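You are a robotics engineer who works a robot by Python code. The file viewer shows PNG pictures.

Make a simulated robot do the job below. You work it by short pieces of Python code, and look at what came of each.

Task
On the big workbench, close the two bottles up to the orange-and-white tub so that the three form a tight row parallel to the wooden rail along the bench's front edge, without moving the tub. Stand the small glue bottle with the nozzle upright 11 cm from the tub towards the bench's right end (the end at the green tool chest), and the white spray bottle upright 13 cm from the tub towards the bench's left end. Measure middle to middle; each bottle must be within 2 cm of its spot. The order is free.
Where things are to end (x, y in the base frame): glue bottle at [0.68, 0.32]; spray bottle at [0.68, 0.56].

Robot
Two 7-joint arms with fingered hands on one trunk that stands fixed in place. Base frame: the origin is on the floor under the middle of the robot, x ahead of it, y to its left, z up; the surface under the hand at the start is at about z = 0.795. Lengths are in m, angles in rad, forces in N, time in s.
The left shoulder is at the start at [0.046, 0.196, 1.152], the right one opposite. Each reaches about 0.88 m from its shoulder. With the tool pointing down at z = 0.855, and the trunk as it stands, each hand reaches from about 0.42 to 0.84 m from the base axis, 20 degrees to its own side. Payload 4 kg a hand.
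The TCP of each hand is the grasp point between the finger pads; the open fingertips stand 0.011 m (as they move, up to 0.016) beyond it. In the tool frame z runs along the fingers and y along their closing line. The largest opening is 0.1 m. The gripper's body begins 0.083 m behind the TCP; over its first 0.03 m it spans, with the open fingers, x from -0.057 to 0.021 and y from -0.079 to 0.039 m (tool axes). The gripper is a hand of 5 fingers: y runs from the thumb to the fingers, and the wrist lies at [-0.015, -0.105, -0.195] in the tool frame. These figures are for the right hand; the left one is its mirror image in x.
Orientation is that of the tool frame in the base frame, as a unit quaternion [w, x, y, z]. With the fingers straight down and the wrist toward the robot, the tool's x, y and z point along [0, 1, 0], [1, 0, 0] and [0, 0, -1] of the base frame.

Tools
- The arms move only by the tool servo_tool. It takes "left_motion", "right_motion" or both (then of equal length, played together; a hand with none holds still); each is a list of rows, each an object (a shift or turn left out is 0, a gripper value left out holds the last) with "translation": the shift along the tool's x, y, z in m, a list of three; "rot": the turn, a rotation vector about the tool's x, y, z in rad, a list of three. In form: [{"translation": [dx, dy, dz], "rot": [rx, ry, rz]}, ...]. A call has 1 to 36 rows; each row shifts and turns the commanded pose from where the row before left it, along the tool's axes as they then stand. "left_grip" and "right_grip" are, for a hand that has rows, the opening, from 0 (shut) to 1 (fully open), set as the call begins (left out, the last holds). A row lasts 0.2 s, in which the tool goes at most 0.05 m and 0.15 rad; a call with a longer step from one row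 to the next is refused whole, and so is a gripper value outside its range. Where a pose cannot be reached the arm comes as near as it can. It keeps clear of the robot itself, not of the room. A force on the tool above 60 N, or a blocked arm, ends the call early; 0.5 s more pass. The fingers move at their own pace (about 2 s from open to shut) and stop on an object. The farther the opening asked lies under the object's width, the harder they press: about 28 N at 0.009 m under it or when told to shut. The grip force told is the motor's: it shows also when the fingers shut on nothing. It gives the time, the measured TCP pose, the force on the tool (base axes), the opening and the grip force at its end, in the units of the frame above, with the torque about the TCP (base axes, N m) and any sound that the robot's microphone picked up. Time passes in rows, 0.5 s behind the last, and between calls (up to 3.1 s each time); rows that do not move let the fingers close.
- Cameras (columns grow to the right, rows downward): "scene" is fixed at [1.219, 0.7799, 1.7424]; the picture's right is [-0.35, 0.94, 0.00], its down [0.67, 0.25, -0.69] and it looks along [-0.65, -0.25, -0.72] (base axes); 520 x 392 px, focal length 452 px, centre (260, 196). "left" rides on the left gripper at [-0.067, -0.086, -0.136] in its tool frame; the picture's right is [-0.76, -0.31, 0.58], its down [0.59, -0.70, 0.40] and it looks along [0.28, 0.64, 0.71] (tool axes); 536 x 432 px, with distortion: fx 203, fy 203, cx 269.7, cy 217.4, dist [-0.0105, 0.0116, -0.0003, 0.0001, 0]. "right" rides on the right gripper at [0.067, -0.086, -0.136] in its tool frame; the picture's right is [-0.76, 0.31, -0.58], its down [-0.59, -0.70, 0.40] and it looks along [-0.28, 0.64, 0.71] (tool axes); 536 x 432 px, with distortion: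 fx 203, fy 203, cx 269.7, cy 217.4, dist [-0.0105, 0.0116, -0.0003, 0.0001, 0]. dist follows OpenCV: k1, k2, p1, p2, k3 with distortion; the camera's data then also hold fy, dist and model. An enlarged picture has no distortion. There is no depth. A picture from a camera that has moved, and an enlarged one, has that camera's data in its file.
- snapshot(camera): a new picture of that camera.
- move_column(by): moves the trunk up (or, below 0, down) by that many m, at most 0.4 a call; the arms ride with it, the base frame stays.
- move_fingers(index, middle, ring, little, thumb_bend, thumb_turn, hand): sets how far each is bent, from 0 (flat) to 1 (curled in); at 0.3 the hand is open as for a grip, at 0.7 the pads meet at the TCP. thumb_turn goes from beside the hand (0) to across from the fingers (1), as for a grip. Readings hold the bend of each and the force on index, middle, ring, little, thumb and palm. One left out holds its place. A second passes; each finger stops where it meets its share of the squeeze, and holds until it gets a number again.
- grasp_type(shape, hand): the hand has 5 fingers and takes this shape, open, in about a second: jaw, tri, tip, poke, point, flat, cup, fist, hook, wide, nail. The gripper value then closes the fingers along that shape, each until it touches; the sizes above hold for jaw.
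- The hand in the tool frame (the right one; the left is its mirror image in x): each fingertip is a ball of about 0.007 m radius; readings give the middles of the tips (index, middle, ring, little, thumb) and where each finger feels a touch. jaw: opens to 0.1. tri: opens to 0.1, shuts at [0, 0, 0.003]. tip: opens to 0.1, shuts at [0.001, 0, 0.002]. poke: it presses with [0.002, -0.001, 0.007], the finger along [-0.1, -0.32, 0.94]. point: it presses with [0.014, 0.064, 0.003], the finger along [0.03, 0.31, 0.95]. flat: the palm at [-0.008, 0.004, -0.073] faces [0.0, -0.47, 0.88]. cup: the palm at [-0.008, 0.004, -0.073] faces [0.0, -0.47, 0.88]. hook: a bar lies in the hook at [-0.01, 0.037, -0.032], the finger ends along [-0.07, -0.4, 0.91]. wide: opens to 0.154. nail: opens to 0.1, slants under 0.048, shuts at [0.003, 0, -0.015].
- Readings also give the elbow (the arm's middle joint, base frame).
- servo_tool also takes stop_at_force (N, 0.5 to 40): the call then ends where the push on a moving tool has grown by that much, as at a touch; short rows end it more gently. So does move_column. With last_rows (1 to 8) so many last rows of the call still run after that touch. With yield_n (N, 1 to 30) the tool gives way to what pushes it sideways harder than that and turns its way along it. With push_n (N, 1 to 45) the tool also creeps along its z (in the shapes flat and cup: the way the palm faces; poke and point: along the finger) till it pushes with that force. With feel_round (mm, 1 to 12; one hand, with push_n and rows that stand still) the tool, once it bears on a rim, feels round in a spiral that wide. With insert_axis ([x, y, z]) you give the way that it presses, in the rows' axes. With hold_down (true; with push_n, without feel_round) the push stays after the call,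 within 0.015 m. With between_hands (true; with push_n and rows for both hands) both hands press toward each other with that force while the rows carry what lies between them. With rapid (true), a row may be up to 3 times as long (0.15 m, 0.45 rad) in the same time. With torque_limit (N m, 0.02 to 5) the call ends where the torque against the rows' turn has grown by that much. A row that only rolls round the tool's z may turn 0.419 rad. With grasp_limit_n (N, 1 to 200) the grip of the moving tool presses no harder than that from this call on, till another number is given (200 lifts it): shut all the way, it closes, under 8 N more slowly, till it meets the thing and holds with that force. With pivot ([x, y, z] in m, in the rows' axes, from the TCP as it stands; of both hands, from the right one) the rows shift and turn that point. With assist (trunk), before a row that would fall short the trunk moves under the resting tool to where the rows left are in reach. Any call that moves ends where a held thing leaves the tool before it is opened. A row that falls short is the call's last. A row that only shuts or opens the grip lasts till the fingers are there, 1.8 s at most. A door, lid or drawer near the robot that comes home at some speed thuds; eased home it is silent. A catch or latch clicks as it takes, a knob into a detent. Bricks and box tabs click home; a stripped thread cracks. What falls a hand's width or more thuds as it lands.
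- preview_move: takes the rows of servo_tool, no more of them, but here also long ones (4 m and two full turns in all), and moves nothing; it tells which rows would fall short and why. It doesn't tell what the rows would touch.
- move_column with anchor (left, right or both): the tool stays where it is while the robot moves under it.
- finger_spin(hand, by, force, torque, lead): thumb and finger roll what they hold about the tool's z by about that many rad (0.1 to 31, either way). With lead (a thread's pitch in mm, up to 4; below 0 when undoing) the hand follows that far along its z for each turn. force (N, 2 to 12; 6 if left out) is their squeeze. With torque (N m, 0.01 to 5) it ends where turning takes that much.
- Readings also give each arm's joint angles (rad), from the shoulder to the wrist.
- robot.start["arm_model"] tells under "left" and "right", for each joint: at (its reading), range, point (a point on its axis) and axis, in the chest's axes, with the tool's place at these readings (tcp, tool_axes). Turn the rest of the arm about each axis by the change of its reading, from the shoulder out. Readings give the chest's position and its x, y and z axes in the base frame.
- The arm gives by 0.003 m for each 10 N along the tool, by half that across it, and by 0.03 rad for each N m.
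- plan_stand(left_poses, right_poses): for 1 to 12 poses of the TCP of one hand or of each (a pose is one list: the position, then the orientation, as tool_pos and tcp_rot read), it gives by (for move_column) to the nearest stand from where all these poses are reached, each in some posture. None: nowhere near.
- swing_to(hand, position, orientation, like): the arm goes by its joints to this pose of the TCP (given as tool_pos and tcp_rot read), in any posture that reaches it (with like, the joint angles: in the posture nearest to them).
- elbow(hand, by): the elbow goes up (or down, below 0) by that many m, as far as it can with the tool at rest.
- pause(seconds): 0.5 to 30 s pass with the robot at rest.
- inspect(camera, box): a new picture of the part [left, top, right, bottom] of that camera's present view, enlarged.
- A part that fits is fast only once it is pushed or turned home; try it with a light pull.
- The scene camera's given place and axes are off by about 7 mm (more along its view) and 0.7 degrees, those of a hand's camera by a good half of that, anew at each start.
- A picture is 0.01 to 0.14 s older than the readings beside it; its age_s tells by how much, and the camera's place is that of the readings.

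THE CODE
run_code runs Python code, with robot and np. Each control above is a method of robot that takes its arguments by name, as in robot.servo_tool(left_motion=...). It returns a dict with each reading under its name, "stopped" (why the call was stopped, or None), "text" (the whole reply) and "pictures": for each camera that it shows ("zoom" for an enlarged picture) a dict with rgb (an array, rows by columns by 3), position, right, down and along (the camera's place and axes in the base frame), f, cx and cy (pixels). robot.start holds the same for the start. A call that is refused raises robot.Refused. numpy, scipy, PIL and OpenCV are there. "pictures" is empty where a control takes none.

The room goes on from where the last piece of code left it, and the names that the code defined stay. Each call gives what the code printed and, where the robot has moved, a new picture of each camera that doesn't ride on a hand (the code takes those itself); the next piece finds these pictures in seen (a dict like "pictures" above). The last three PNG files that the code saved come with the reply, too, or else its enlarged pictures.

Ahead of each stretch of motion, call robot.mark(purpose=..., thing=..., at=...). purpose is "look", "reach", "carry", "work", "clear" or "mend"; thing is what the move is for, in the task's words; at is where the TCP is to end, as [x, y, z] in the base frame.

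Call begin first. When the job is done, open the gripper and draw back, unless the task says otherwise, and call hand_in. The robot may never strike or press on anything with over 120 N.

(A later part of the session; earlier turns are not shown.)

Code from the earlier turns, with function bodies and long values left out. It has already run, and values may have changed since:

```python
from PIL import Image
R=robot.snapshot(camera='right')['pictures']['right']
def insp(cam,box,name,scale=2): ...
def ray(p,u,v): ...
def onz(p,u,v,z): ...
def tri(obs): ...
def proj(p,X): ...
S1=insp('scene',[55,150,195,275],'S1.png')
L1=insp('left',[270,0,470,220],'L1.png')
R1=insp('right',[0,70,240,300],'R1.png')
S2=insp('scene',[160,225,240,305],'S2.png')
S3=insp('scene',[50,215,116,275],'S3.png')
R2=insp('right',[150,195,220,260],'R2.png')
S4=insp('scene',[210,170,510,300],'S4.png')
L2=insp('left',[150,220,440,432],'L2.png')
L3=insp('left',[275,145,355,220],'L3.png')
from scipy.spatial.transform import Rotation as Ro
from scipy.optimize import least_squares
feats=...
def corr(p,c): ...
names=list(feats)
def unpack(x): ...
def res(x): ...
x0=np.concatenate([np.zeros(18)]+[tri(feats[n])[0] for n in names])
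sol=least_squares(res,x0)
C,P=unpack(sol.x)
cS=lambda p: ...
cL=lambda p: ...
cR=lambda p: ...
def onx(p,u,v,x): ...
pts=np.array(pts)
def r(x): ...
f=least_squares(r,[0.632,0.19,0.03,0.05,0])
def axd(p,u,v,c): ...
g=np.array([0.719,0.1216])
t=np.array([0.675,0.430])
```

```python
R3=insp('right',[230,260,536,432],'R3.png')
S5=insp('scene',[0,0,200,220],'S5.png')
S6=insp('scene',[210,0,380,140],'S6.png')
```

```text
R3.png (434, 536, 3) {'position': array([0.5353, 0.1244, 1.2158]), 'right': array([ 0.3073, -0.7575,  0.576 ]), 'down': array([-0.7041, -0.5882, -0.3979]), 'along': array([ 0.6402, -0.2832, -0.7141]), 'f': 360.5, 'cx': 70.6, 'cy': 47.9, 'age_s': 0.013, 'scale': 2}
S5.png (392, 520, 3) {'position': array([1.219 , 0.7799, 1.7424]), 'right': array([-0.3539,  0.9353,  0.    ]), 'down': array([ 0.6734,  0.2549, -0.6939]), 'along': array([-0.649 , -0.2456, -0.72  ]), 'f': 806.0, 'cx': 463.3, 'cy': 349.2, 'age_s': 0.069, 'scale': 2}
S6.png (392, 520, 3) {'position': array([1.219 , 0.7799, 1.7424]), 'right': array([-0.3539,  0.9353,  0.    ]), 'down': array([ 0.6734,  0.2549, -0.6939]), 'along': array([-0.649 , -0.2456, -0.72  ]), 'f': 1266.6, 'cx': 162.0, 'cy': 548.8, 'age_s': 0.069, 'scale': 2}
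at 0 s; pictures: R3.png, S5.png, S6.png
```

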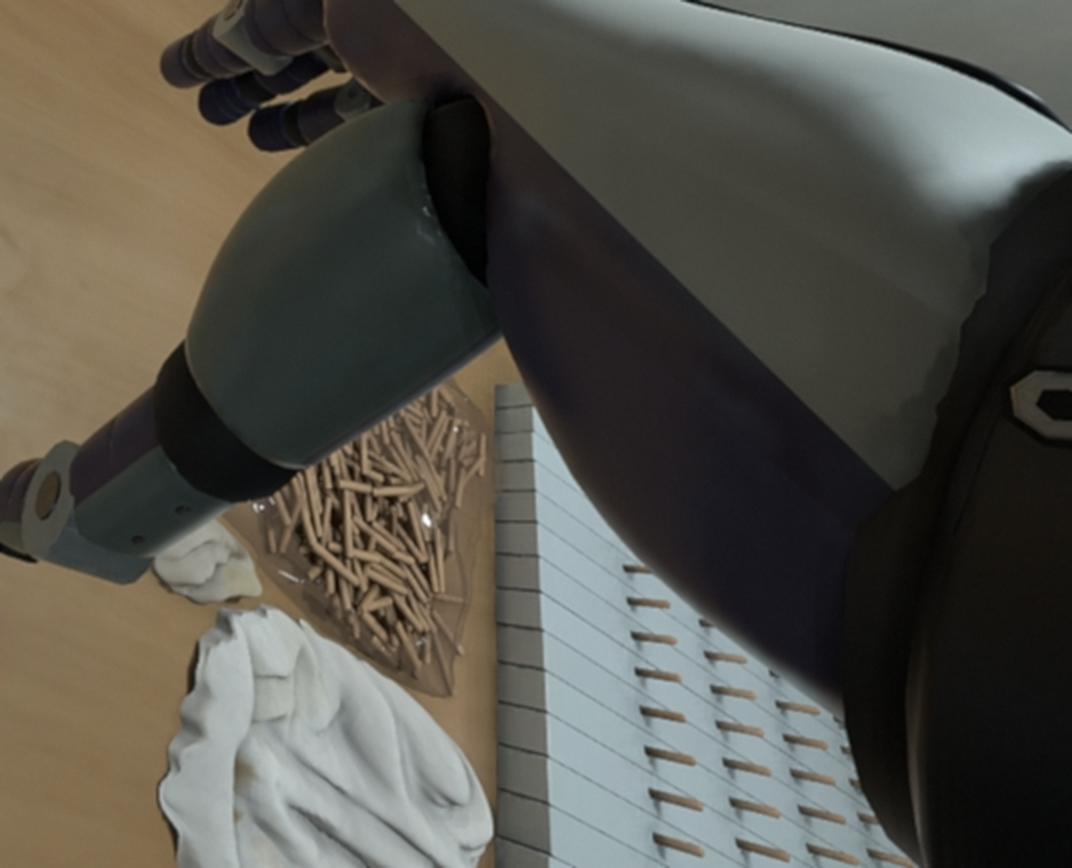

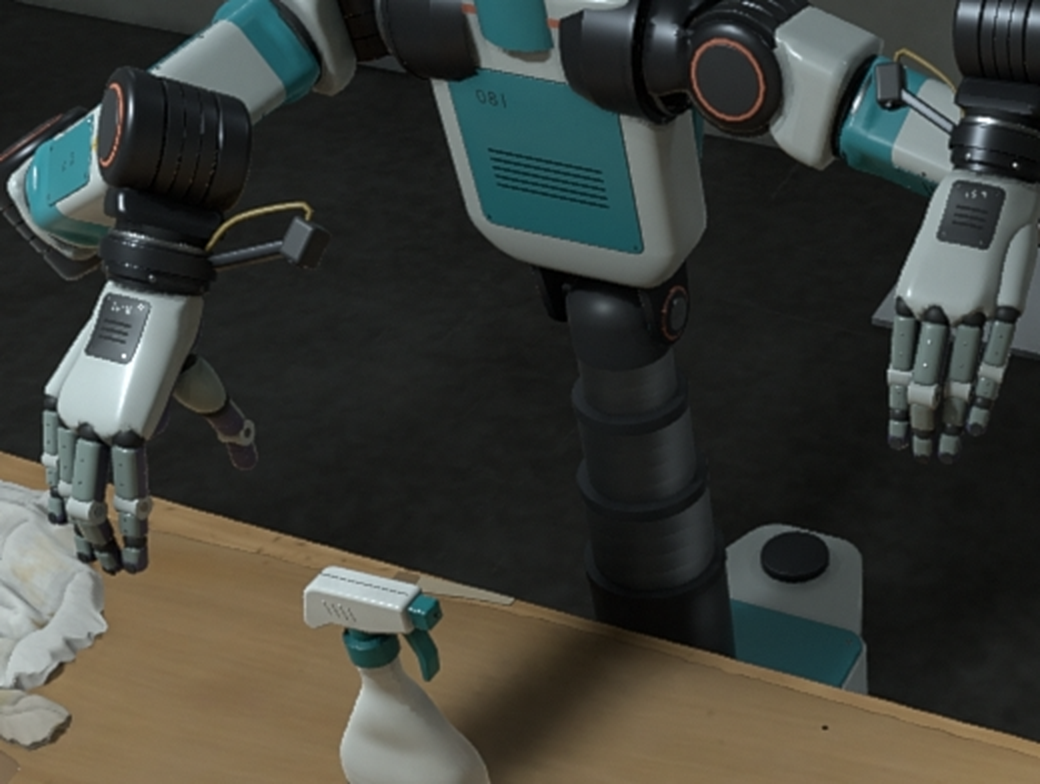

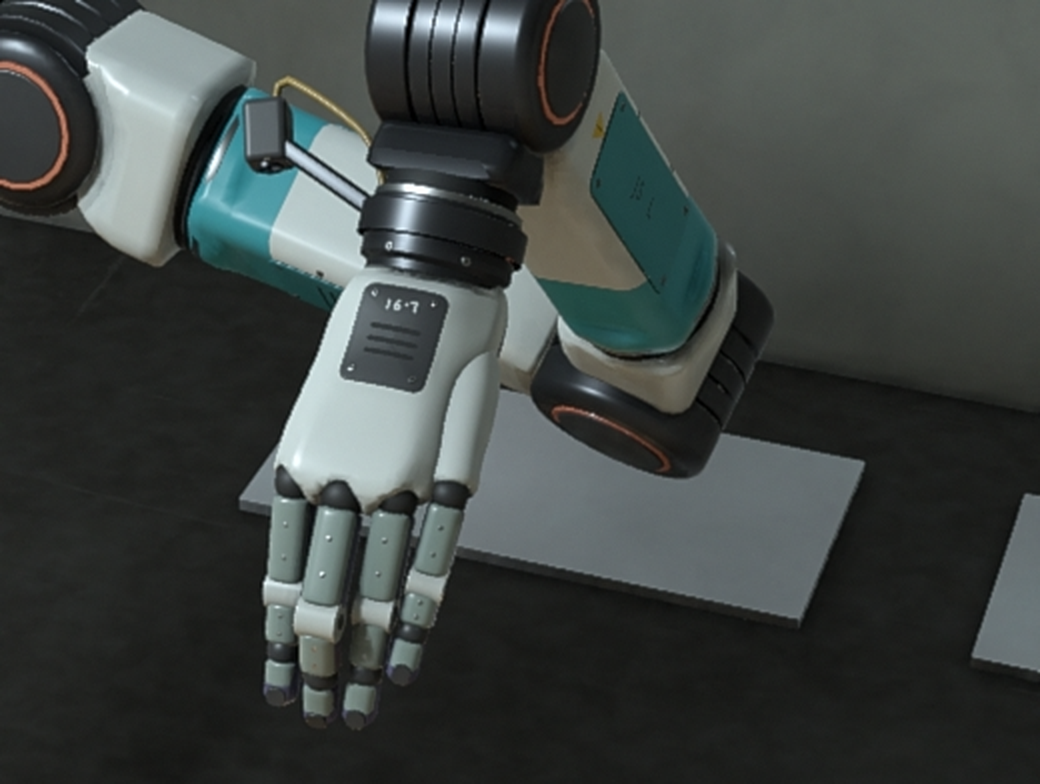

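```python
from scipy.interpolate import CubicSpline, PchipInterpolator
from scipy.spatial.transform import Slerp
R0=Ro.from_matrix(np.array([[0,1,0],[1,0,0],[0,0,-1]],float).T)
def ori(yaw=0,roll=0,pitch=0):
    return Ro.from_euler('z',yaw,degrees=True)*Ro.from_euler('x',roll,degrees=True)*Ro.from_euler('y',pitch,degrees=True)*R0
def q2R(q): return Ro.from_quat([q[1],q[2],q[3],q[0]])
def R2q(r): q=r.as_quat(); return [q[3],q[0],q[1],q[2]]
def pose(st,h): return np.array(st[h+'_tool_pos']),q2R(st[h+'_tcp_rot'])
def rows_of(p0,r0,poses):
    out=[]
    for p,r in poses:
        out.append({'translation':r0.inv().apply(np.array(p)-p0).tolist(),'rot':(r0.inv()*r).as_rotvec().tolist()})
        p0,r0=np.array(p),r
    return out
st=robot.start
p0,r0=pose(st,'left')
for yaw,roll in [(0,0),(0,10),(15,0)]:
    way=[((0.55,0.30,1.12),ori(0,roll)),((0.632,0.18,1.10),ori(0,roll)),((0.632,0.18,1.049),ori(0,roll)),((0.632,0.18,1.075),ori(0,roll)),((0.555,0.35,1.075),ori(0,roll)),((0.56,0.53,1.075),ori(yaw,roll)),((0.63,0.567,1.075),ori(yaw,roll)),((0.678,0.562,1.065),ori(yaw,roll)),((0.678,0.562,1.049),ori(yaw,roll)),((0.675,0.555,1.10),ori(yaw,roll)),((0.68,0.35,1.08),ori(-15)),((0.719,0.1215,0.96),ori(-30)),((0.719,0.1215,0.85),ori(-30)),((0.68,0.32,0.87),ori(-30)),((0.68,0.32,0.85),ori(-30)),((0.66,0.30,0.98),ori(-30))]
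    pv=robot.preview_move(left_motion=rows_of(p0,r0,way))
    print(yaw,roll,pv['text'])
p1,r1=pose(st,'right')
print(robot.preview_move(right_motion=rows_of(p1,r1,[((0.54,-0.15,1.08),r1)]))['text'])
```

```text
0 0 every row is in reach
left fingertips at the last pose, as now bent (base frame): [[0.704, 0.267, 0.98], [0.714, 0.281, 0.976], [0.724, 0.295, 0.98], [0.727, 0.311, 1.001], [0.609, 0.329, 0.977]]
0 10 left hand would fall short: row 2, 3, 4, 12, 13, 14, 15 (row 2: the arm would meet the other arm; short by 0.011 m and 0.0 rad; another posture of the arm reaches the last pose; with assist the robot looks for a place from which the rows are in reach)
left fingertips at the last pose, as now bent (base frame): [[0.704, 0.267, 0.98], [0.714, 0.281, 0.976], [0.724, 0.295, 0.98], [0.727, 0.311, 1.001], [0.609, 0.329, 0.977]]
15 0 every row is in reach
left fingertips at the last pose, as now bent (base frame): [[0.704, 0.267, 0.98], [0.715, 0.281, 0.976], [0.724, 0.295, 0.98], [0.727, 0.311, 1.001], [0.609, 0.329, 0.977]]
every row is in reach
right fingertips at the last pose, as now bent (base frame): [[0.595, -0.145, 1.081], [0.597, -0.162, 1.077], [0.597, -0.179, 1.081], [0.593, -0.194, 1.102], [0.482, -0.151, 1.078]]
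at 0 s; pictures: scene
```

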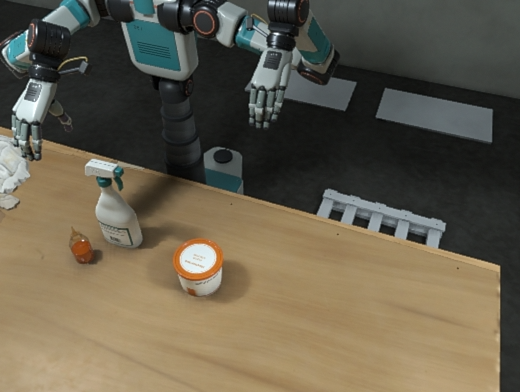

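```python
def path(p0,r0,way,vmax=0.042,wmax=0.12,n=None):
    """smooth curve through way points, eased in and out; gives absolute poses"""
    Pn=np.array([p0]+[w[0] for w in way],float); Rs=Ro.concatenate([r0]+[w[1] for w in way])
    seg=np.maximum(np.linalg.norm(np.diff(Pn,axis=0),axis=1),[(Rs[i].inv()*Rs[i+1]).magnitude()*vmax/wmax for i in range(len(way))])
    s=np.concatenate([[0],np.cumsum(seg)])
    cs=PchipInterpolator(s,Pn) if len(way)>1 else (lambda t:Pn[0]+np.outer(np.asarray(t)/s[-1],Pn[1]-Pn[0]))
    sl=Slerp(s,Rs)
    N=n or max(3,int(np.ceil(s[-1]/vmax))+2)
    while True:
        k=np.arange(N)+0.5; w=np.minimum(1,np.minimum(k,N-k)/2.5); t=np.clip(np.cumsum(w)/w.sum()*s[-1],0,s[-1])
        Q=cs(t); d=np.linalg.norm(np.diff(np.vstack([p0,Q]),axis=0),axis=1)
        if d.max()<=min(0.049,vmax*1.15) or n: break
        N+=1
    return [(Q[i],sl(t[i])) for i in range(N)]
def show(s,h='left'):
    print('stopped',s['stopped'],'t',s['clock'])
    for k in('tool_pos','tcp_rot','wrist_force','wrist_torque','grip_width','grasp_force','finger forces','fingertips','elbow','joint angles'): print(' ',k,s.get(h+'_'+k))
    for k in s:
        if 'sound' in k or 'touch' in k: print(k,s[k])
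p0,r0=pose(st,'left');p1,r1=pose(st,'right')
pl=path(p0,r0,[((0.632,0.180,1.102),ori(0))])
pr=path(p1,r1,[((0.55,-0.14,1.08),r1)],n=8); pr+= [pr[-1]]*(len(pl)-len(pr))
print(len(pl))
robot.mark(purpose='reach',thing='spray bottle',at=[0.632,0.180,1.049])
st=robot.servo_tool(left_motion=rows_of(p0,r0,pl),right_motion=rows_of(p1,r1,pr),left_grip=0.7)
show(st);print(st['right_tool_pos'])
La=robot.snapshot(camera='left')['pictures']['left'];La=dict(La);La['scale']=2
Image.fromarray(La['rgb']).resize((1072,864),Image.LANCZOS).save('La.png')
Sa=insp('scene',[30,90,190,230],'Sa.png')
```

```text
12
stopped None t 3.5
  tool_pos [0.6323, 0.1794, 1.1039]
  tcp_rot [0.0, 0.707, 0.707, 0.0]
  wrist_force [-0.5, 0.1, -0.2]
  wrist_torque [0.0, 0.03, -0.01]
  grip_width 0.0699
  grasp_force 0.0
  finger forces [0.1, 0.0, 0.0, 0.0, 0.1, 0.0]
  fingertips [[-0.0055, 0.0417, 0.0041], [0.0104, 0.0422, 0.0035], [0.0261, 0.0429, 0.0012], [0.043, 0.0434, -0.0159], [-0.0001, -0.0431, 0.003]]
  elbow [0.2729, 0.3876, 1.3241]
  joint angles [-0.771, 2.482, 0.949, 1.606, 1.611, -0.99, 0.918]
[0.5491, -0.1401, 1.0807]
Sa.png (392, 520, 3) {'position': array([1.219 , 0.7799, 1.7424]), 'right': array([-0.3539,  0.9353,  0.    ]), 'down': array([ 0.6734,  0.2549, -0.6939]), 'along': array([-0.649 , -0.2456, -0.72  ]), 'f': 1266.6, 'cx': 680.0, 'cy': 296.8, 'age_s': 0.109, 'scale': 2}
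at 4 s; pictures: scene, La.png, Sa.png
```

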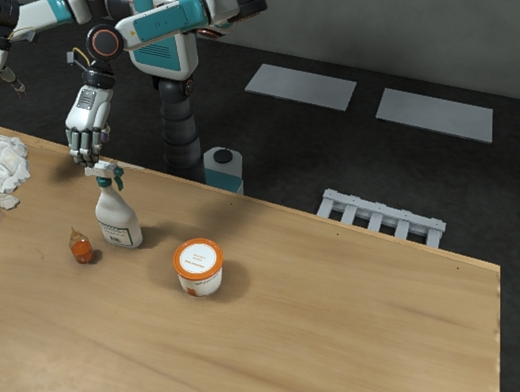

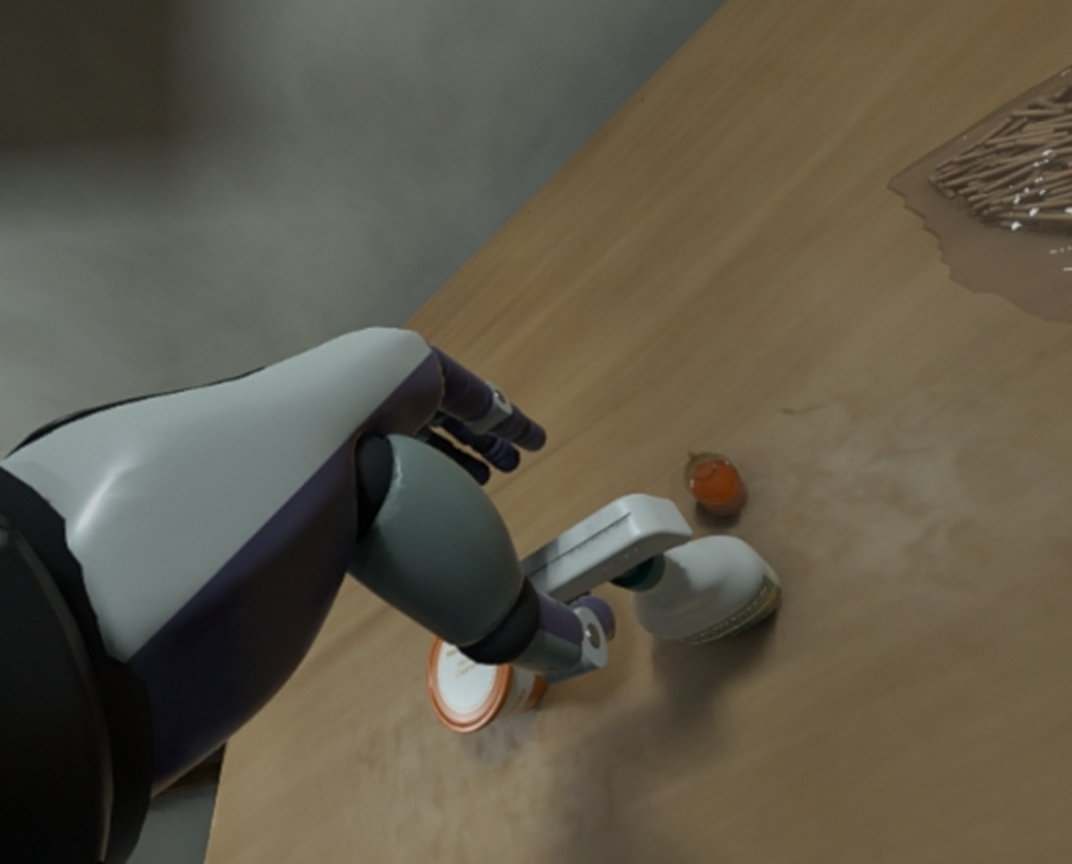

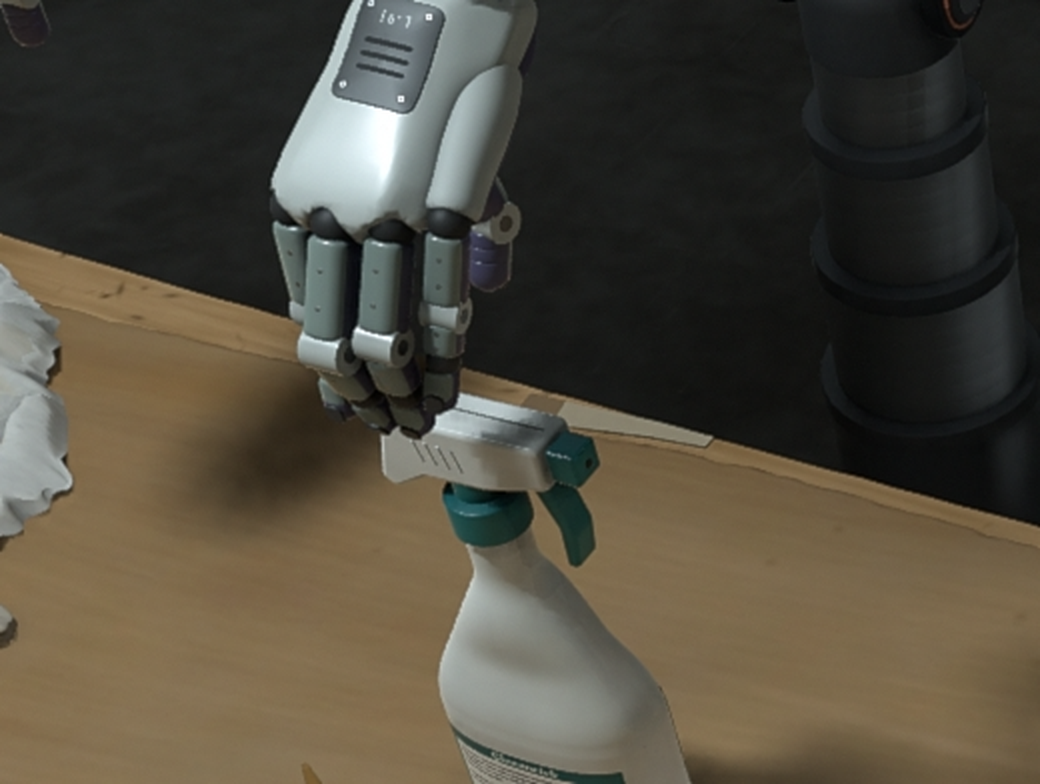

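```python
La1=insp('left',[240,205,400,335],'La1.png')
q=cL(La1)
for n in('lb','lf','gt','gl'): print(n,proj(q,P[n]).round(0))
print(st['chest position'],st['chest axes'])
```

```text
La1.png (434, 536, 3) {'position': array([0.5473, 0.1131, 1.239 ]), 'right': array([-0.3067, -0.7573, -0.5766]), 'down': array([-0.7036,  0.5883, -0.3984]), 'along': array([ 0.6409,  0.2836, -0.7134]), 'f': 676.0, 'cx': 100.0, 'cy': 41.1, 'age_s': 0.022, 'scale': 2}
lb [[487. 333.]]
lf [[141. 558.]]
gt [[701. 131.]]
gl [[788. 233.]]
[0.0256, -0.0002, 1.1541] [[0.9963, -0.0001, -0.0864], [0.0001, 1.0, 0.0], [0.0864, 0.0, 0.9963]]
at 4 s; pictures: La1.png
```

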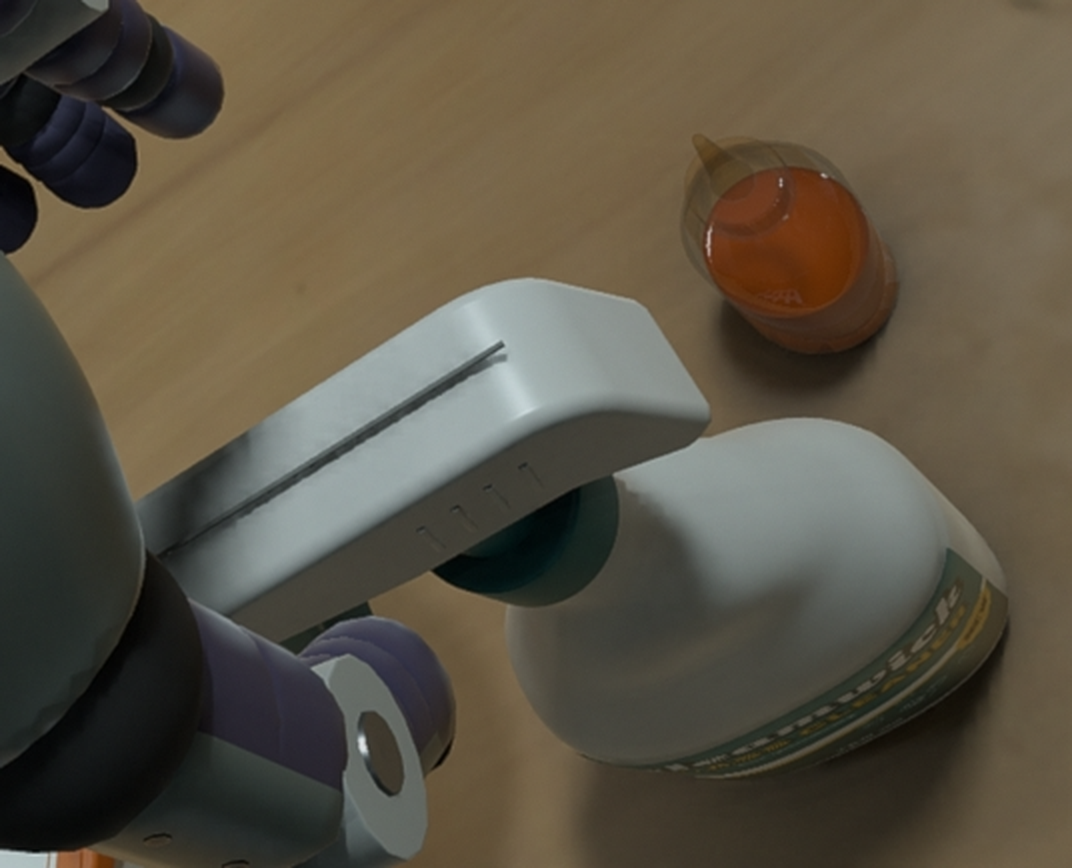

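```python
La1['cam']='L'
feats['lb'].append((La1,503,344));feats['lf'].append((La1,160,556));feats['gt'].append((La1,699,139));feats['gl'].append((La1,787,237))
sol=least_squares(res,sol.x);C,P=unpack(sol.x)
print(sol.cost,{k:v.round(4) for k,v in C.items()})
for n in names: print(n,P[n].round(4))
print(tri([(L1,587,123),(La1,160,556)]), onz(La1,503,344,1.066))
```

```text
8.725639022797163 {'S': array([-0.0006, -0.0009,  0.0023,  0.0048,  0.0098, -0.0037]), 'L': array([-0.001 ,  0.0006,  0.0008, -0.0006,  0.0042,  0.0029]), 'R': array([-0.0005,  0.0012,  0.0051,  0.0007,  0.0019, -0.0011])}
lf [0.631  0.2215 1.0654]
lb [0.6304 0.1575 1.0642]
nh [0.6307 0.2395 1.0543]
gt [0.7176 0.1225 0.9153]
gn [0.7176 0.1223 0.8859]
gl [0.7176 0.1222 0.8343]
d1 [0.4117 0.399  0.7957]
d3 [0.4113 1.0231 0.7955]
cor [0.3857 1.1226 0.7951]
tubc [0.674  0.4298 0.8833]
tubM [0.6898 0.4539 0.8855]
tuba [0.6923 0.4085 0.8854]
(array([0.6324, 0.2205, 1.0659]), [0.0015, 0.0015]) [0.62939501 0.15597516 1.066     ]
at 4 s; pictures: none, as the robot has not moved
```

```python
cmd=(np.array([0.632,0.180,1.102]),ori(0))
def go(way,grip=None,tail=0,vmax=0.042,n=None,**kw):
    global cmd,st
    pl=path(cmd[0],cmd[1],way,vmax=vmax,n=n); pl+=[pl[-1]]*tail
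    a=dict(left_motion=rows_of(cmd[0],cmd[1],pl),**kw)
    if grip is not None: a['left_grip']=grip
    st=robot.servo_tool(**a)
    cmd=pl[-1] if st['stopped'] is None else pose(st,'left')
    show(st); return st
go([((0.631,0.180,1.050),ori(0))],grip=0.52,vmax=0.02)
if st['stopped'] is None:
    st=robot.servo_tool(left_motion=[{}],left_grip=0.0); show(st); print(st['text'])
Lb=insp('left',[200,170,400,340],'Lb.png')
Sb=insp('scene',[40,110,180,260],'Sb.png')
```

```text
stopped None t 5.0
  tool_pos [0.6299, 0.1785, 1.0492]
  tcp_rot [0.0, 0.707, 0.707, 0.0]
  wrist_force [0.6, 0.3, -0.3]
  wrist_torque [0.01, -0.01, -0.01]
  grip_width 0.0519
  grasp_force 0.0
  finger forces [0.0, 0.0, 0.0, 0.1, 0.0, 0.0]
  fingertips [[-0.0061, 0.0333, 0.0042], [0.0111, 0.0338, 0.0044], [0.0269, 0.0333, 0.0008], [0.0434, 0.0344, -0.0123], [-0.0008, -0.033, 0.0027]]
  elbow [0.2822, 0.3901, 1.3122]
  joint angles [-0.827, 2.473, 0.89, 1.672, 1.503, -0.901, 1.025]
stopped None t 7.3
  tool_pos [0.63, 0.1788, 1.049]
  tcp_rot [0.0, 0.708, 0.706, 0.0]
  wrist_force [0.3, 0.6, 0.1]
  wrist_torque [0.0, 0.06, 0.0]
  grip_width 0.0146
  grasp_force 28.4
  finger forces [17.0, 7.2, 0.6, 0.3, 25.1, 0.0]
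  fingertips [[-0.0044, 0.0164, 0.0045], [0.0108, 0.0152, 0.0036], [0.0292, 0.0141, -0.0014], [0.043, 0.0127, -0.0111], [-0.0019, -0.0166, 0.0017]]
  elbow [0.2839, 0.3923, 1.3105]
  joint angles [-0.827, 2.473, 0.89, 1.672, 1.503, -0.901, 1.023]
left_touch [[-0.0041, 0.0124, 0.0037], [0.0098, 0.0106, 0.0027], [0.0271, 0.0072, -0.0012], None, [-0.0013, -0.0117, 0.0024]]
clock: 7.3
left_tool_pos: [0.63, 0.1788, 1.049]
left_tcp_rot: [0.0, 0.708, 0.706, 0.0]
left_wrist_force: [0.3, 0.6, 0.1]
left_mean force: [0.12, 0.03, 0.08]
left_wrist_torque: [0.0, 0.06, 0.0]
left_grip_width: 0.0146
left_grasp_force: 28.4
left_shape: jaw
left_bend: [0.62, 0.64, 0.66, 0.68, 0.61, 1.0]
left_finger forces: [17.0, 7.2, 0.6, 0.3, 25.1, 0.0]
left_fingertips: [[-0.0044, 0.0164, 0.0045], [0.0108, 0.0152, 0.0036], [0.0292, 0.0141, -0.0014], [0.043, 0.0127, -0.0111], [-0.0019, -0.0166, 0.0017]]
left_touch: [[-0.0041, 0.0124, 0.0037], [0.0098, 0.0106, 0.0027], [0.0271, 0.0072, -0.0012], -, [-0.0013, -0.0117, 0.0024]]
left_joint angles: [-0.827, 2.473, 0.89, 1.672, 1.503, -0.901, 1.023]
left_elbow: [0.2839, 0.3923, 1.3105]
right_tool_pos: [0.5492, -0.14, 1.0808]
right_tcp_rot: [0.0, 0.707, 0.707, -0.001]
right_wrist_force: [0.2, -0.1, -0.8]
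right_mean force: [-0.1, -0.04, 0.08]
right_wrist_torque: [0.0, 0.02, 0.01]
right_grip_width: 0.1
right_grasp_force: 0.0
right_shape: jaw
right_bend: [0.3, 0.3, 0.3, 0.3, 0.3, 0.98]
right_finger forces: [0.0, 0.1, 0.0, 0.0, 0.0, 0.0]
right_fingertips: [[0.0061, 0.0542, -0.0009], [-0.0108, 0.0575, 0.0039], [-0.0281, 0.0574, -0.0007], [-0.043, 0.053, -0.0213], [-0.0001, -0.0575, 0.0029]]
right_joint angles: [1.466, 0.71, -0.941, 1.958, 1.009, -1.789, 0.984]
right_elbow: [0.3189, -0.4028, 1.1171]
left joints allow a turn about the tool's z of: [1.571, -0.698]
trunk travel left (down, up): [-0.35, 0.397]
chest position: [0.0257, -0.0001, 1.1541]
chest axes: [[0.9962, -0.0001, -0.0866], [0.0001, 1.0, -0.0001], [0.0866, 0.0001, 0.9962]]
Lb.png (434, 536, 3) {'position': array([0.5459, 0.1134, 1.1851]), 'right': array([-0.3091, -0.7562, -0.5768]), 'down': array([-0.7024,  0.5903, -0.3976]), 'along': array([ 0.6412,  0.2822, -0.7136]), 'f': 516.9, 'cx': 190.6, 'cy': 120.7, 'age_s': 0.023, 'scale': 2}
Sb.png (392, 520, 3) {'position': array([1.219 , 0.7799, 1.7424]), 'right': array([-0.3539,  0.9353,  0.    ]), 'down': array([ 0.6734,  0.2549, -0.6939]), 'along': array([-0.649 , -0.2456, -0.72  ]), 'f': 1182.2, 'cx': 652.0, 'cy': 224.7, 'age_s': 0.077, 'scale': 2}
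at 7 s; pictures: scene, Lb.png, Sb.png
```

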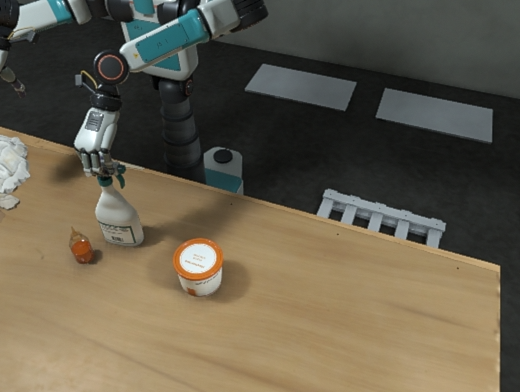

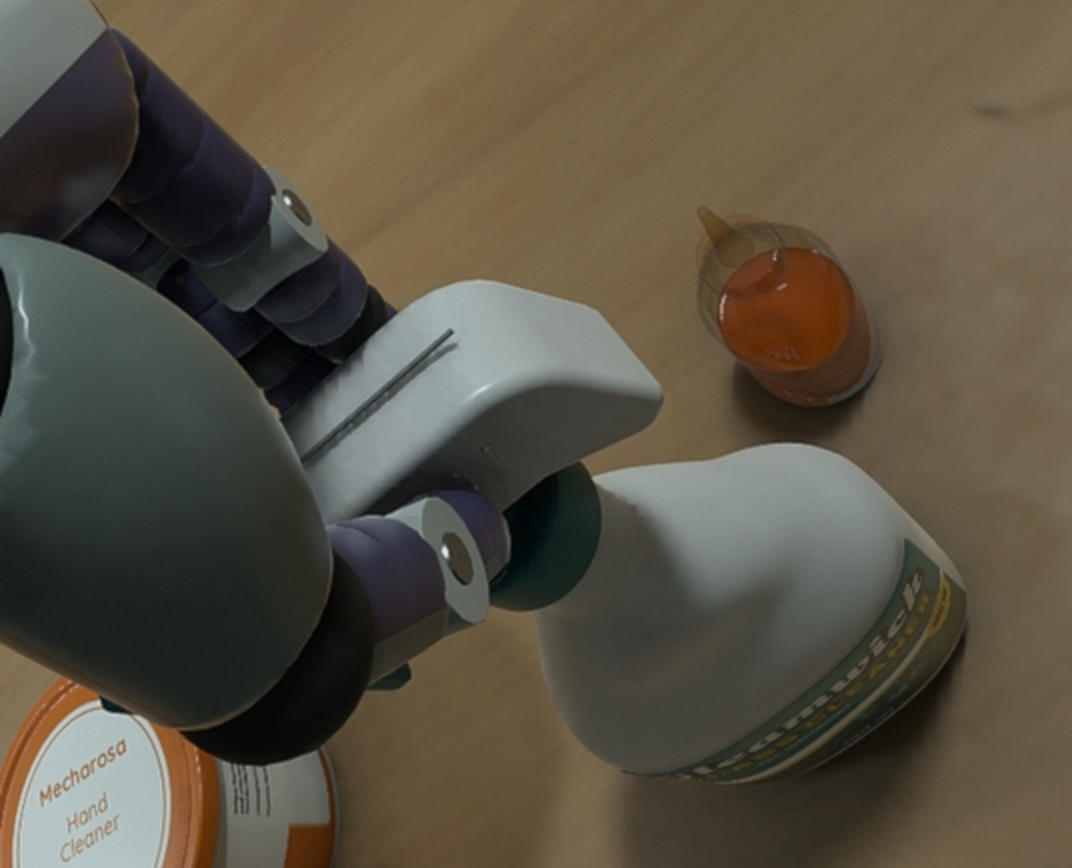

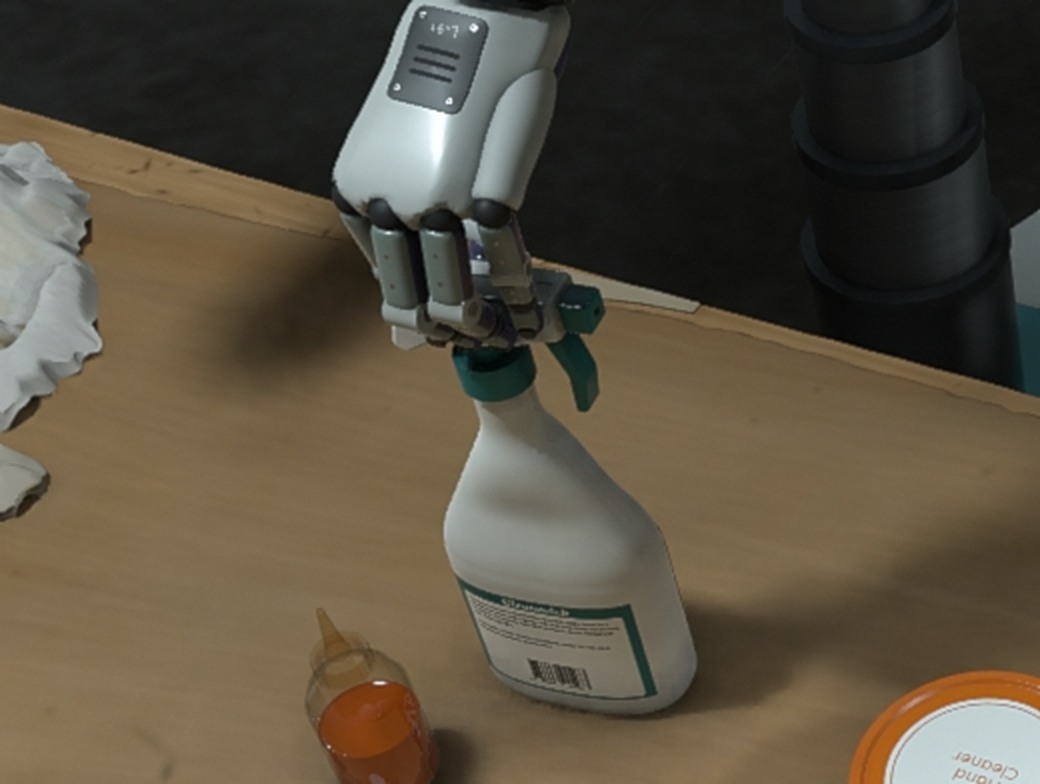

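```python
robot.mark(purpose='carry',thing='spray bottle',at=[0.678,0.560,1.049])
go([((0.628,0.183,1.080),ori(0))],vmax=0.012,n=4)
Lc=insp('left',[200,170,400,340],'Lc.png')
Sc=insp('scene',[40,110,180,260],'Sc.png')
```

```text
stopped None t 8.4
  tool_pos [0.6275, 0.1842, 1.0801]
  tcp_rot [0.0, 0.708, 0.706, 0.0]
  wrist_force [0.0, -0.2, -7.9]
  wrist_torque [-0.01, -0.02, 0.01]
  grip_width 0.0151
  grasp_force 27.8
  finger forces [15.9, 6.8, 1.7, 0.5, 24.8, 0.0]
  fingertips [[-0.0049, 0.0161, 0.0043], [0.0098, 0.0149, 0.0032], [0.0289, 0.0143, -0.0004], [0.043, 0.0127, -0.0111], [-0.001, -0.0171, 0.0036]]
  elbow [0.2741, 0.3917, 1.3208]
  joint angles [-0.778, 2.466, 0.909, 1.658, 1.567, -0.944, 0.965]
left_touch [[-0.0043, 0.0126, 0.0043], [0.0102, 0.0098, 0.0031], [0.0278, 0.0084, 0.0003], [0.0419, 0.0074, -0.0116], [-0.0007, -0.0125, 0.0027]]
Lc.png (434, 536, 3) {'position': array([0.5424, 0.1166, 1.2168]), 'right': array([-0.3067, -0.7576, -0.5761]), 'down': array([-0.7033,  0.5883, -0.3992]), 'along': array([ 0.6413,  0.2828, -0.7133]), 'f': 516.9, 'cx': 190.6, 'cy': 120.7, 'age_s': 0.042, 'scale': 2}
Sc.png (392, 520, 3) {'position': array([1.219 , 0.7799, 1.7424]), 'right': array([-0.3539,  0.9353,  0.    ]), 'down': array([ 0.6734,  0.2549, -0.6939]), 'along': array([-0.649 , -0.2456, -0.72  ]), 'f': 1182.2, 'cx': 652.0, 'cy': 224.7, 'age_s': 0.096, 'scale': 2}
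at 8 s; pictures: scene, Lc.png, Sc.png
```

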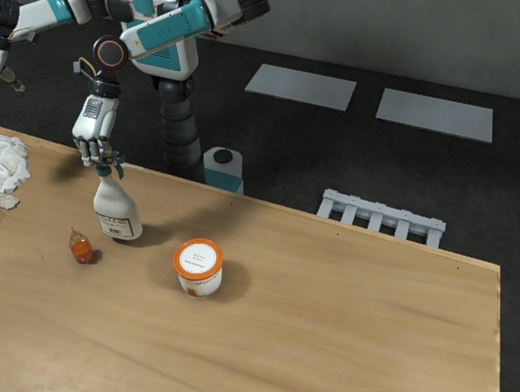

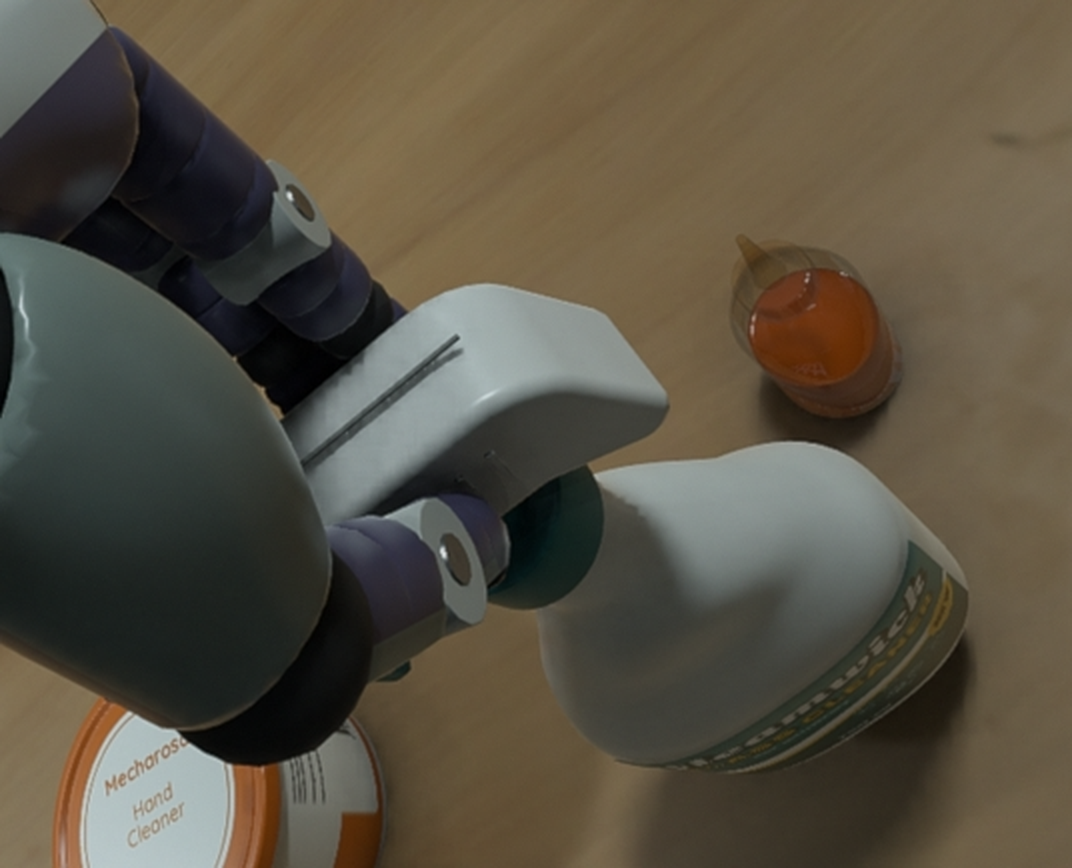

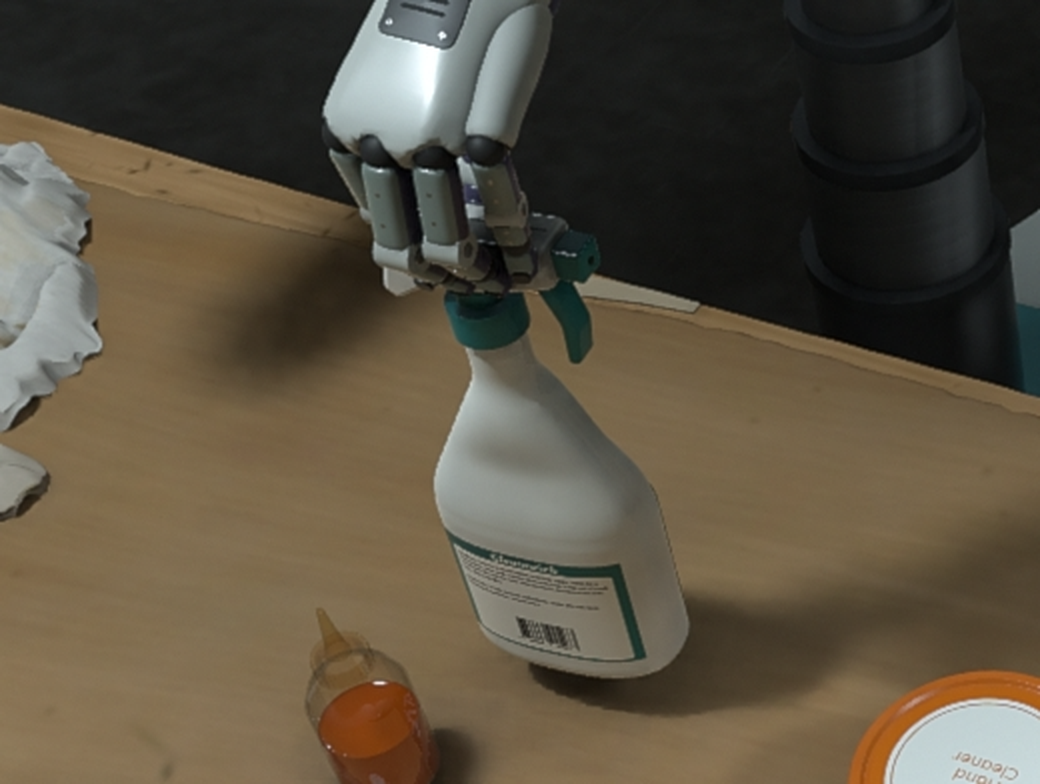

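```python
way=[((0.577,0.30,1.082),ori(0)),((0.555,0.42,1.082),ori(0)),((0.567,0.52,1.080),ori(0)),((0.615,0.566,1.076),ori(0)),((0.677,0.561,1.063),ori(0))]
pl=path(cmd[0],cmd[1],way,vmax=0.03)
th=np.linspace(0,2*np.pi,90);sh=np.stack([0.031*np.sign(np.cos(th))*abs(np.cos(th))**.83,0.056*np.sign(np.sin(th))*abs(np.sin(th))**.83],1)
print(len(pl),[round(float(np.linalg.norm(p[:2]+sh-[0.675,0.43],axis=1).min()-0.059),3) for p,_ in pl])
pv=robot.preview_move(left_motion=rows_of(cmd[0],cmd[1],pl));print(pv['text'])
if 'every row is in reach' in pv['text']:
    go(way,vmax=0.03)
    Ld=insp('left',[200,170,440,360],'Ld.png')
    Sd=insp('scene',[160,150,330,340],'Sd.png')
```

```text
19 [0.132, 0.12, 0.099, 0.081, 0.064, 0.049, 0.039, 0.033, 0.031, 0.03, 0.03, 0.032, 0.037, 0.041, 0.041, 0.032, 0.022, 0.017, 0.016]
every row is in reach
left fingertips at the last pose, as now bent (base frame): [[0.693, 0.556, 1.059], [0.692, 0.571, 1.06], [0.691, 0.589, 1.063], [0.689, 0.604, 1.074], [0.66, 0.56, 1.06]]
stopped None t 13.4
  tool_pos [0.6759, 0.5611, 1.0622]
  tcp_rot [0.0, 0.707, 0.707, -0.001]
  wrist_force [1.3, -1.3, -6.9]
  wrist_torque [-0.09, -0.01, 0.04]
  grip_width 0.0125
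  grasp_force 27.6
  finger forces [17.3, 5.6, 3.0, 1.6, 27.6, 0.0]
  fingertips [[-0.0071, 0.0137, 0.0038], [0.0105, 0.0145, 0.0025], [0.0289, 0.0143, -0.0004], [0.0432, 0.0124, -0.0113], [0.0013, -0.0191, 0.0024]]
  elbow [0.2881, 0.4303, 1.2261]
  joint angles [-1.127, 2.325, 0.993, 0.482, 2.225, -1.052, -0.454]
left_touch [[-0.0082, 0.0098, 0.004], [0.0111, 0.0095, 0.0021], [0.0276, 0.0093, -0.0007], [0.0441, 0.0091, -0.0103], [0.0013, -0.0138, 0.0034]]
Ld.png (434, 536, 3) {'position': array([0.5911, 0.4935, 1.1991]), 'right': array([-0.3081, -0.7574, -0.5756]), 'down': array([-0.7031,  0.5889, -0.3986]), 'along': array([ 0.6409,  0.2819, -0.714 ]), 'f': 452.6, 'cx': 155.8, 'cy': 110.3, 'age_s': 0.019, 'scale': 2}
Sd.png (392, 520, 3) {'position': array([1.219 , 0.7799, 1.7424]), 'right': array([-0.3539,  0.9353,  0.    ]), 'down': array([ 0.6734,  0.2549, -0.6939]), 'along': array([-0.649 , -0.2456, -0.72  ]), 'f': 933.3, 'cx': 290.9, 'cy': 94.9, 'age_s': 0.106, 'scale': 2}
at 13 s; pictures: scene, Ld.png, Sd.png
```

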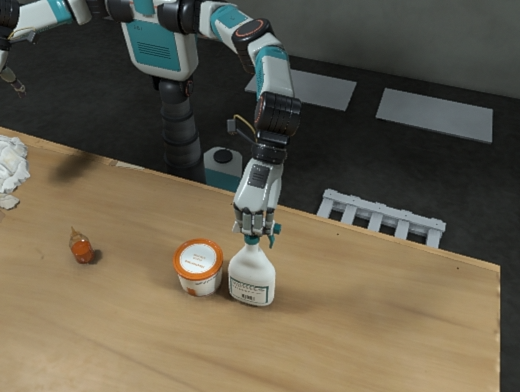

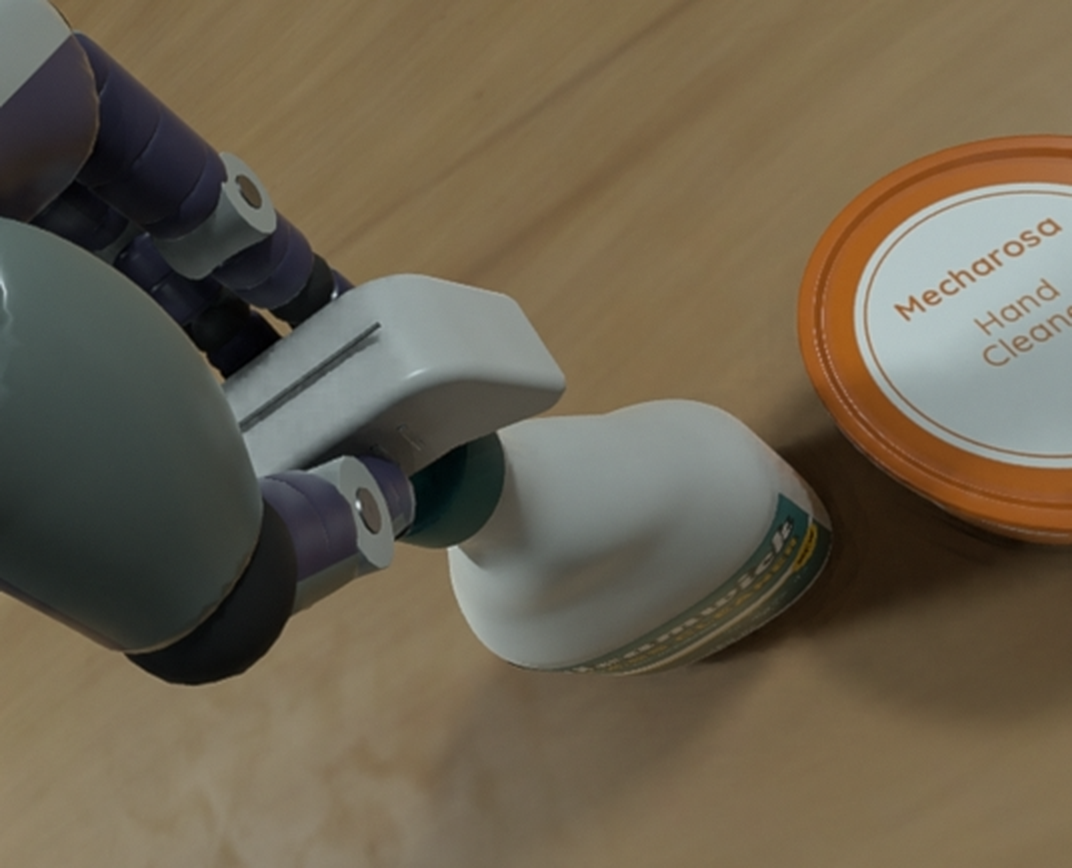

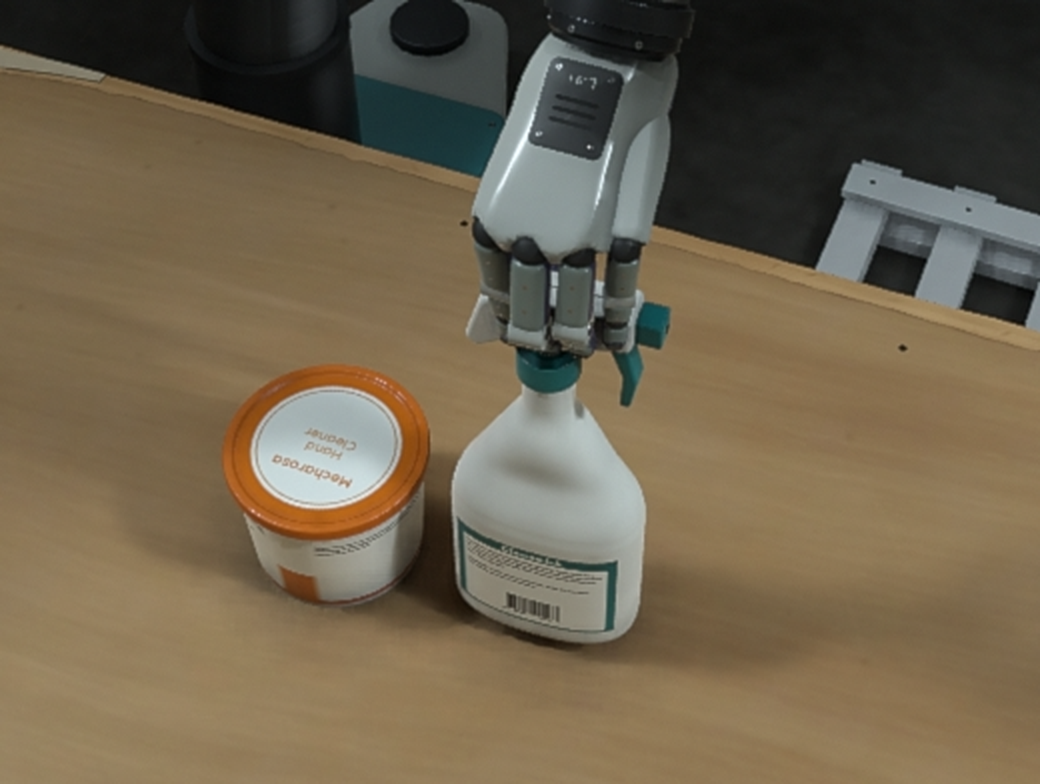

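```python
go([((0.6775,0.560,1.044),ori(0))],n=6,stop_at_force=6)
print(st['text'][:600])
Se=insp('scene',[160,150,330,340],'Se.png')
```

```text
stopped stopped in row 6 (left hand): the force on the tool changed by as much as was asked; the commanded pose now lies on the row's line, as far along as the tool got t 15.2
  tool_pos [0.6756, 0.5609, 1.0506]
  tcp_rot [0.0, 0.707, 0.707, 0.0]
  wrist_force [0.6, 0.0, -4.0]
  wrist_torque [0.01, 0.02, 0.0]
  grip_width 0.0124
  grasp_force 28.4
  finger forces [17.2, 5.4, 2.8, 1.0, 26.6, 0.0]
  fingertips [[-0.0071, 0.0137, 0.0038], [0.0099, 0.0148, 0.0041], [0.0289, 0.0143, -0.0004], [0.0443, 0.0132, -0.0115], [-0.0002, -0.0187, 0.0033]]
  elbow [0.286, 0.4331, 1.2206]
  joint angles [-1.14, 2.311, 0.993, 0.51, 2.222, -1.026, -0.447]
left_touch [[-0.0083, 0.0099, 0.0037], [0.0099, 0.0096, 0.0036], [0.0278, 0.0086, 0.0005], [0.0441, 0.0076, -0.0115], [0.0003, -0.0136, 0.0034]]
clock: 15.2
left_tool_pos: [0.6756, 0.5609, 1.0506]
left_tcp_rot: [0.0, 0.707, 0.707, 0.0]
left_wrist_force: [0.6, 0.0, -4.0]
left_wrist_torque: [0.01, 0.02, 0.0]
left_grip_width: 0.0124
left_grasp_force: 28.4
left_shape: jaw
left_bend: [0.64, 0.65, 0.65, 0.65, 0.61, 1.0]
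left_finger forces: [17.2, 5.4, 2.8, 1.0, 26.6, 0.0]
left_fingertips: [[-0.0071, 0.0137, 0.0038], [0.0099, 0.0148, 0.0041], [0.0289, 0.0143, -0.0004], [0.0443, 0.0132, -0.0115], [-0.0002, -0.0187, 0.0033]]
left_touch: [[-0.0083, 0.0099, 0.0037], [0.0099, 0.0096, 0.0036], [0.0278, 0.0086, 0.0005], [0.0441, 0.0076, -0.0115], [0
Se.png (392, 520, 3) {'position': array([1.219 , 0.7799, 1.7424]), 'right': array([-0.3539,  0.9353,  0.    ]), 'down': array([ 0.6734,  0.2549, -0.6939]), 'along': array([-0.649 , -0.2456, -0.72  ]), 'f': 933.3, 'cx': 290.9, 'cy': 94.9, 'age_s': 0.07, 'scale': 2}
at 15 s; pictures: scene, Se.png
```

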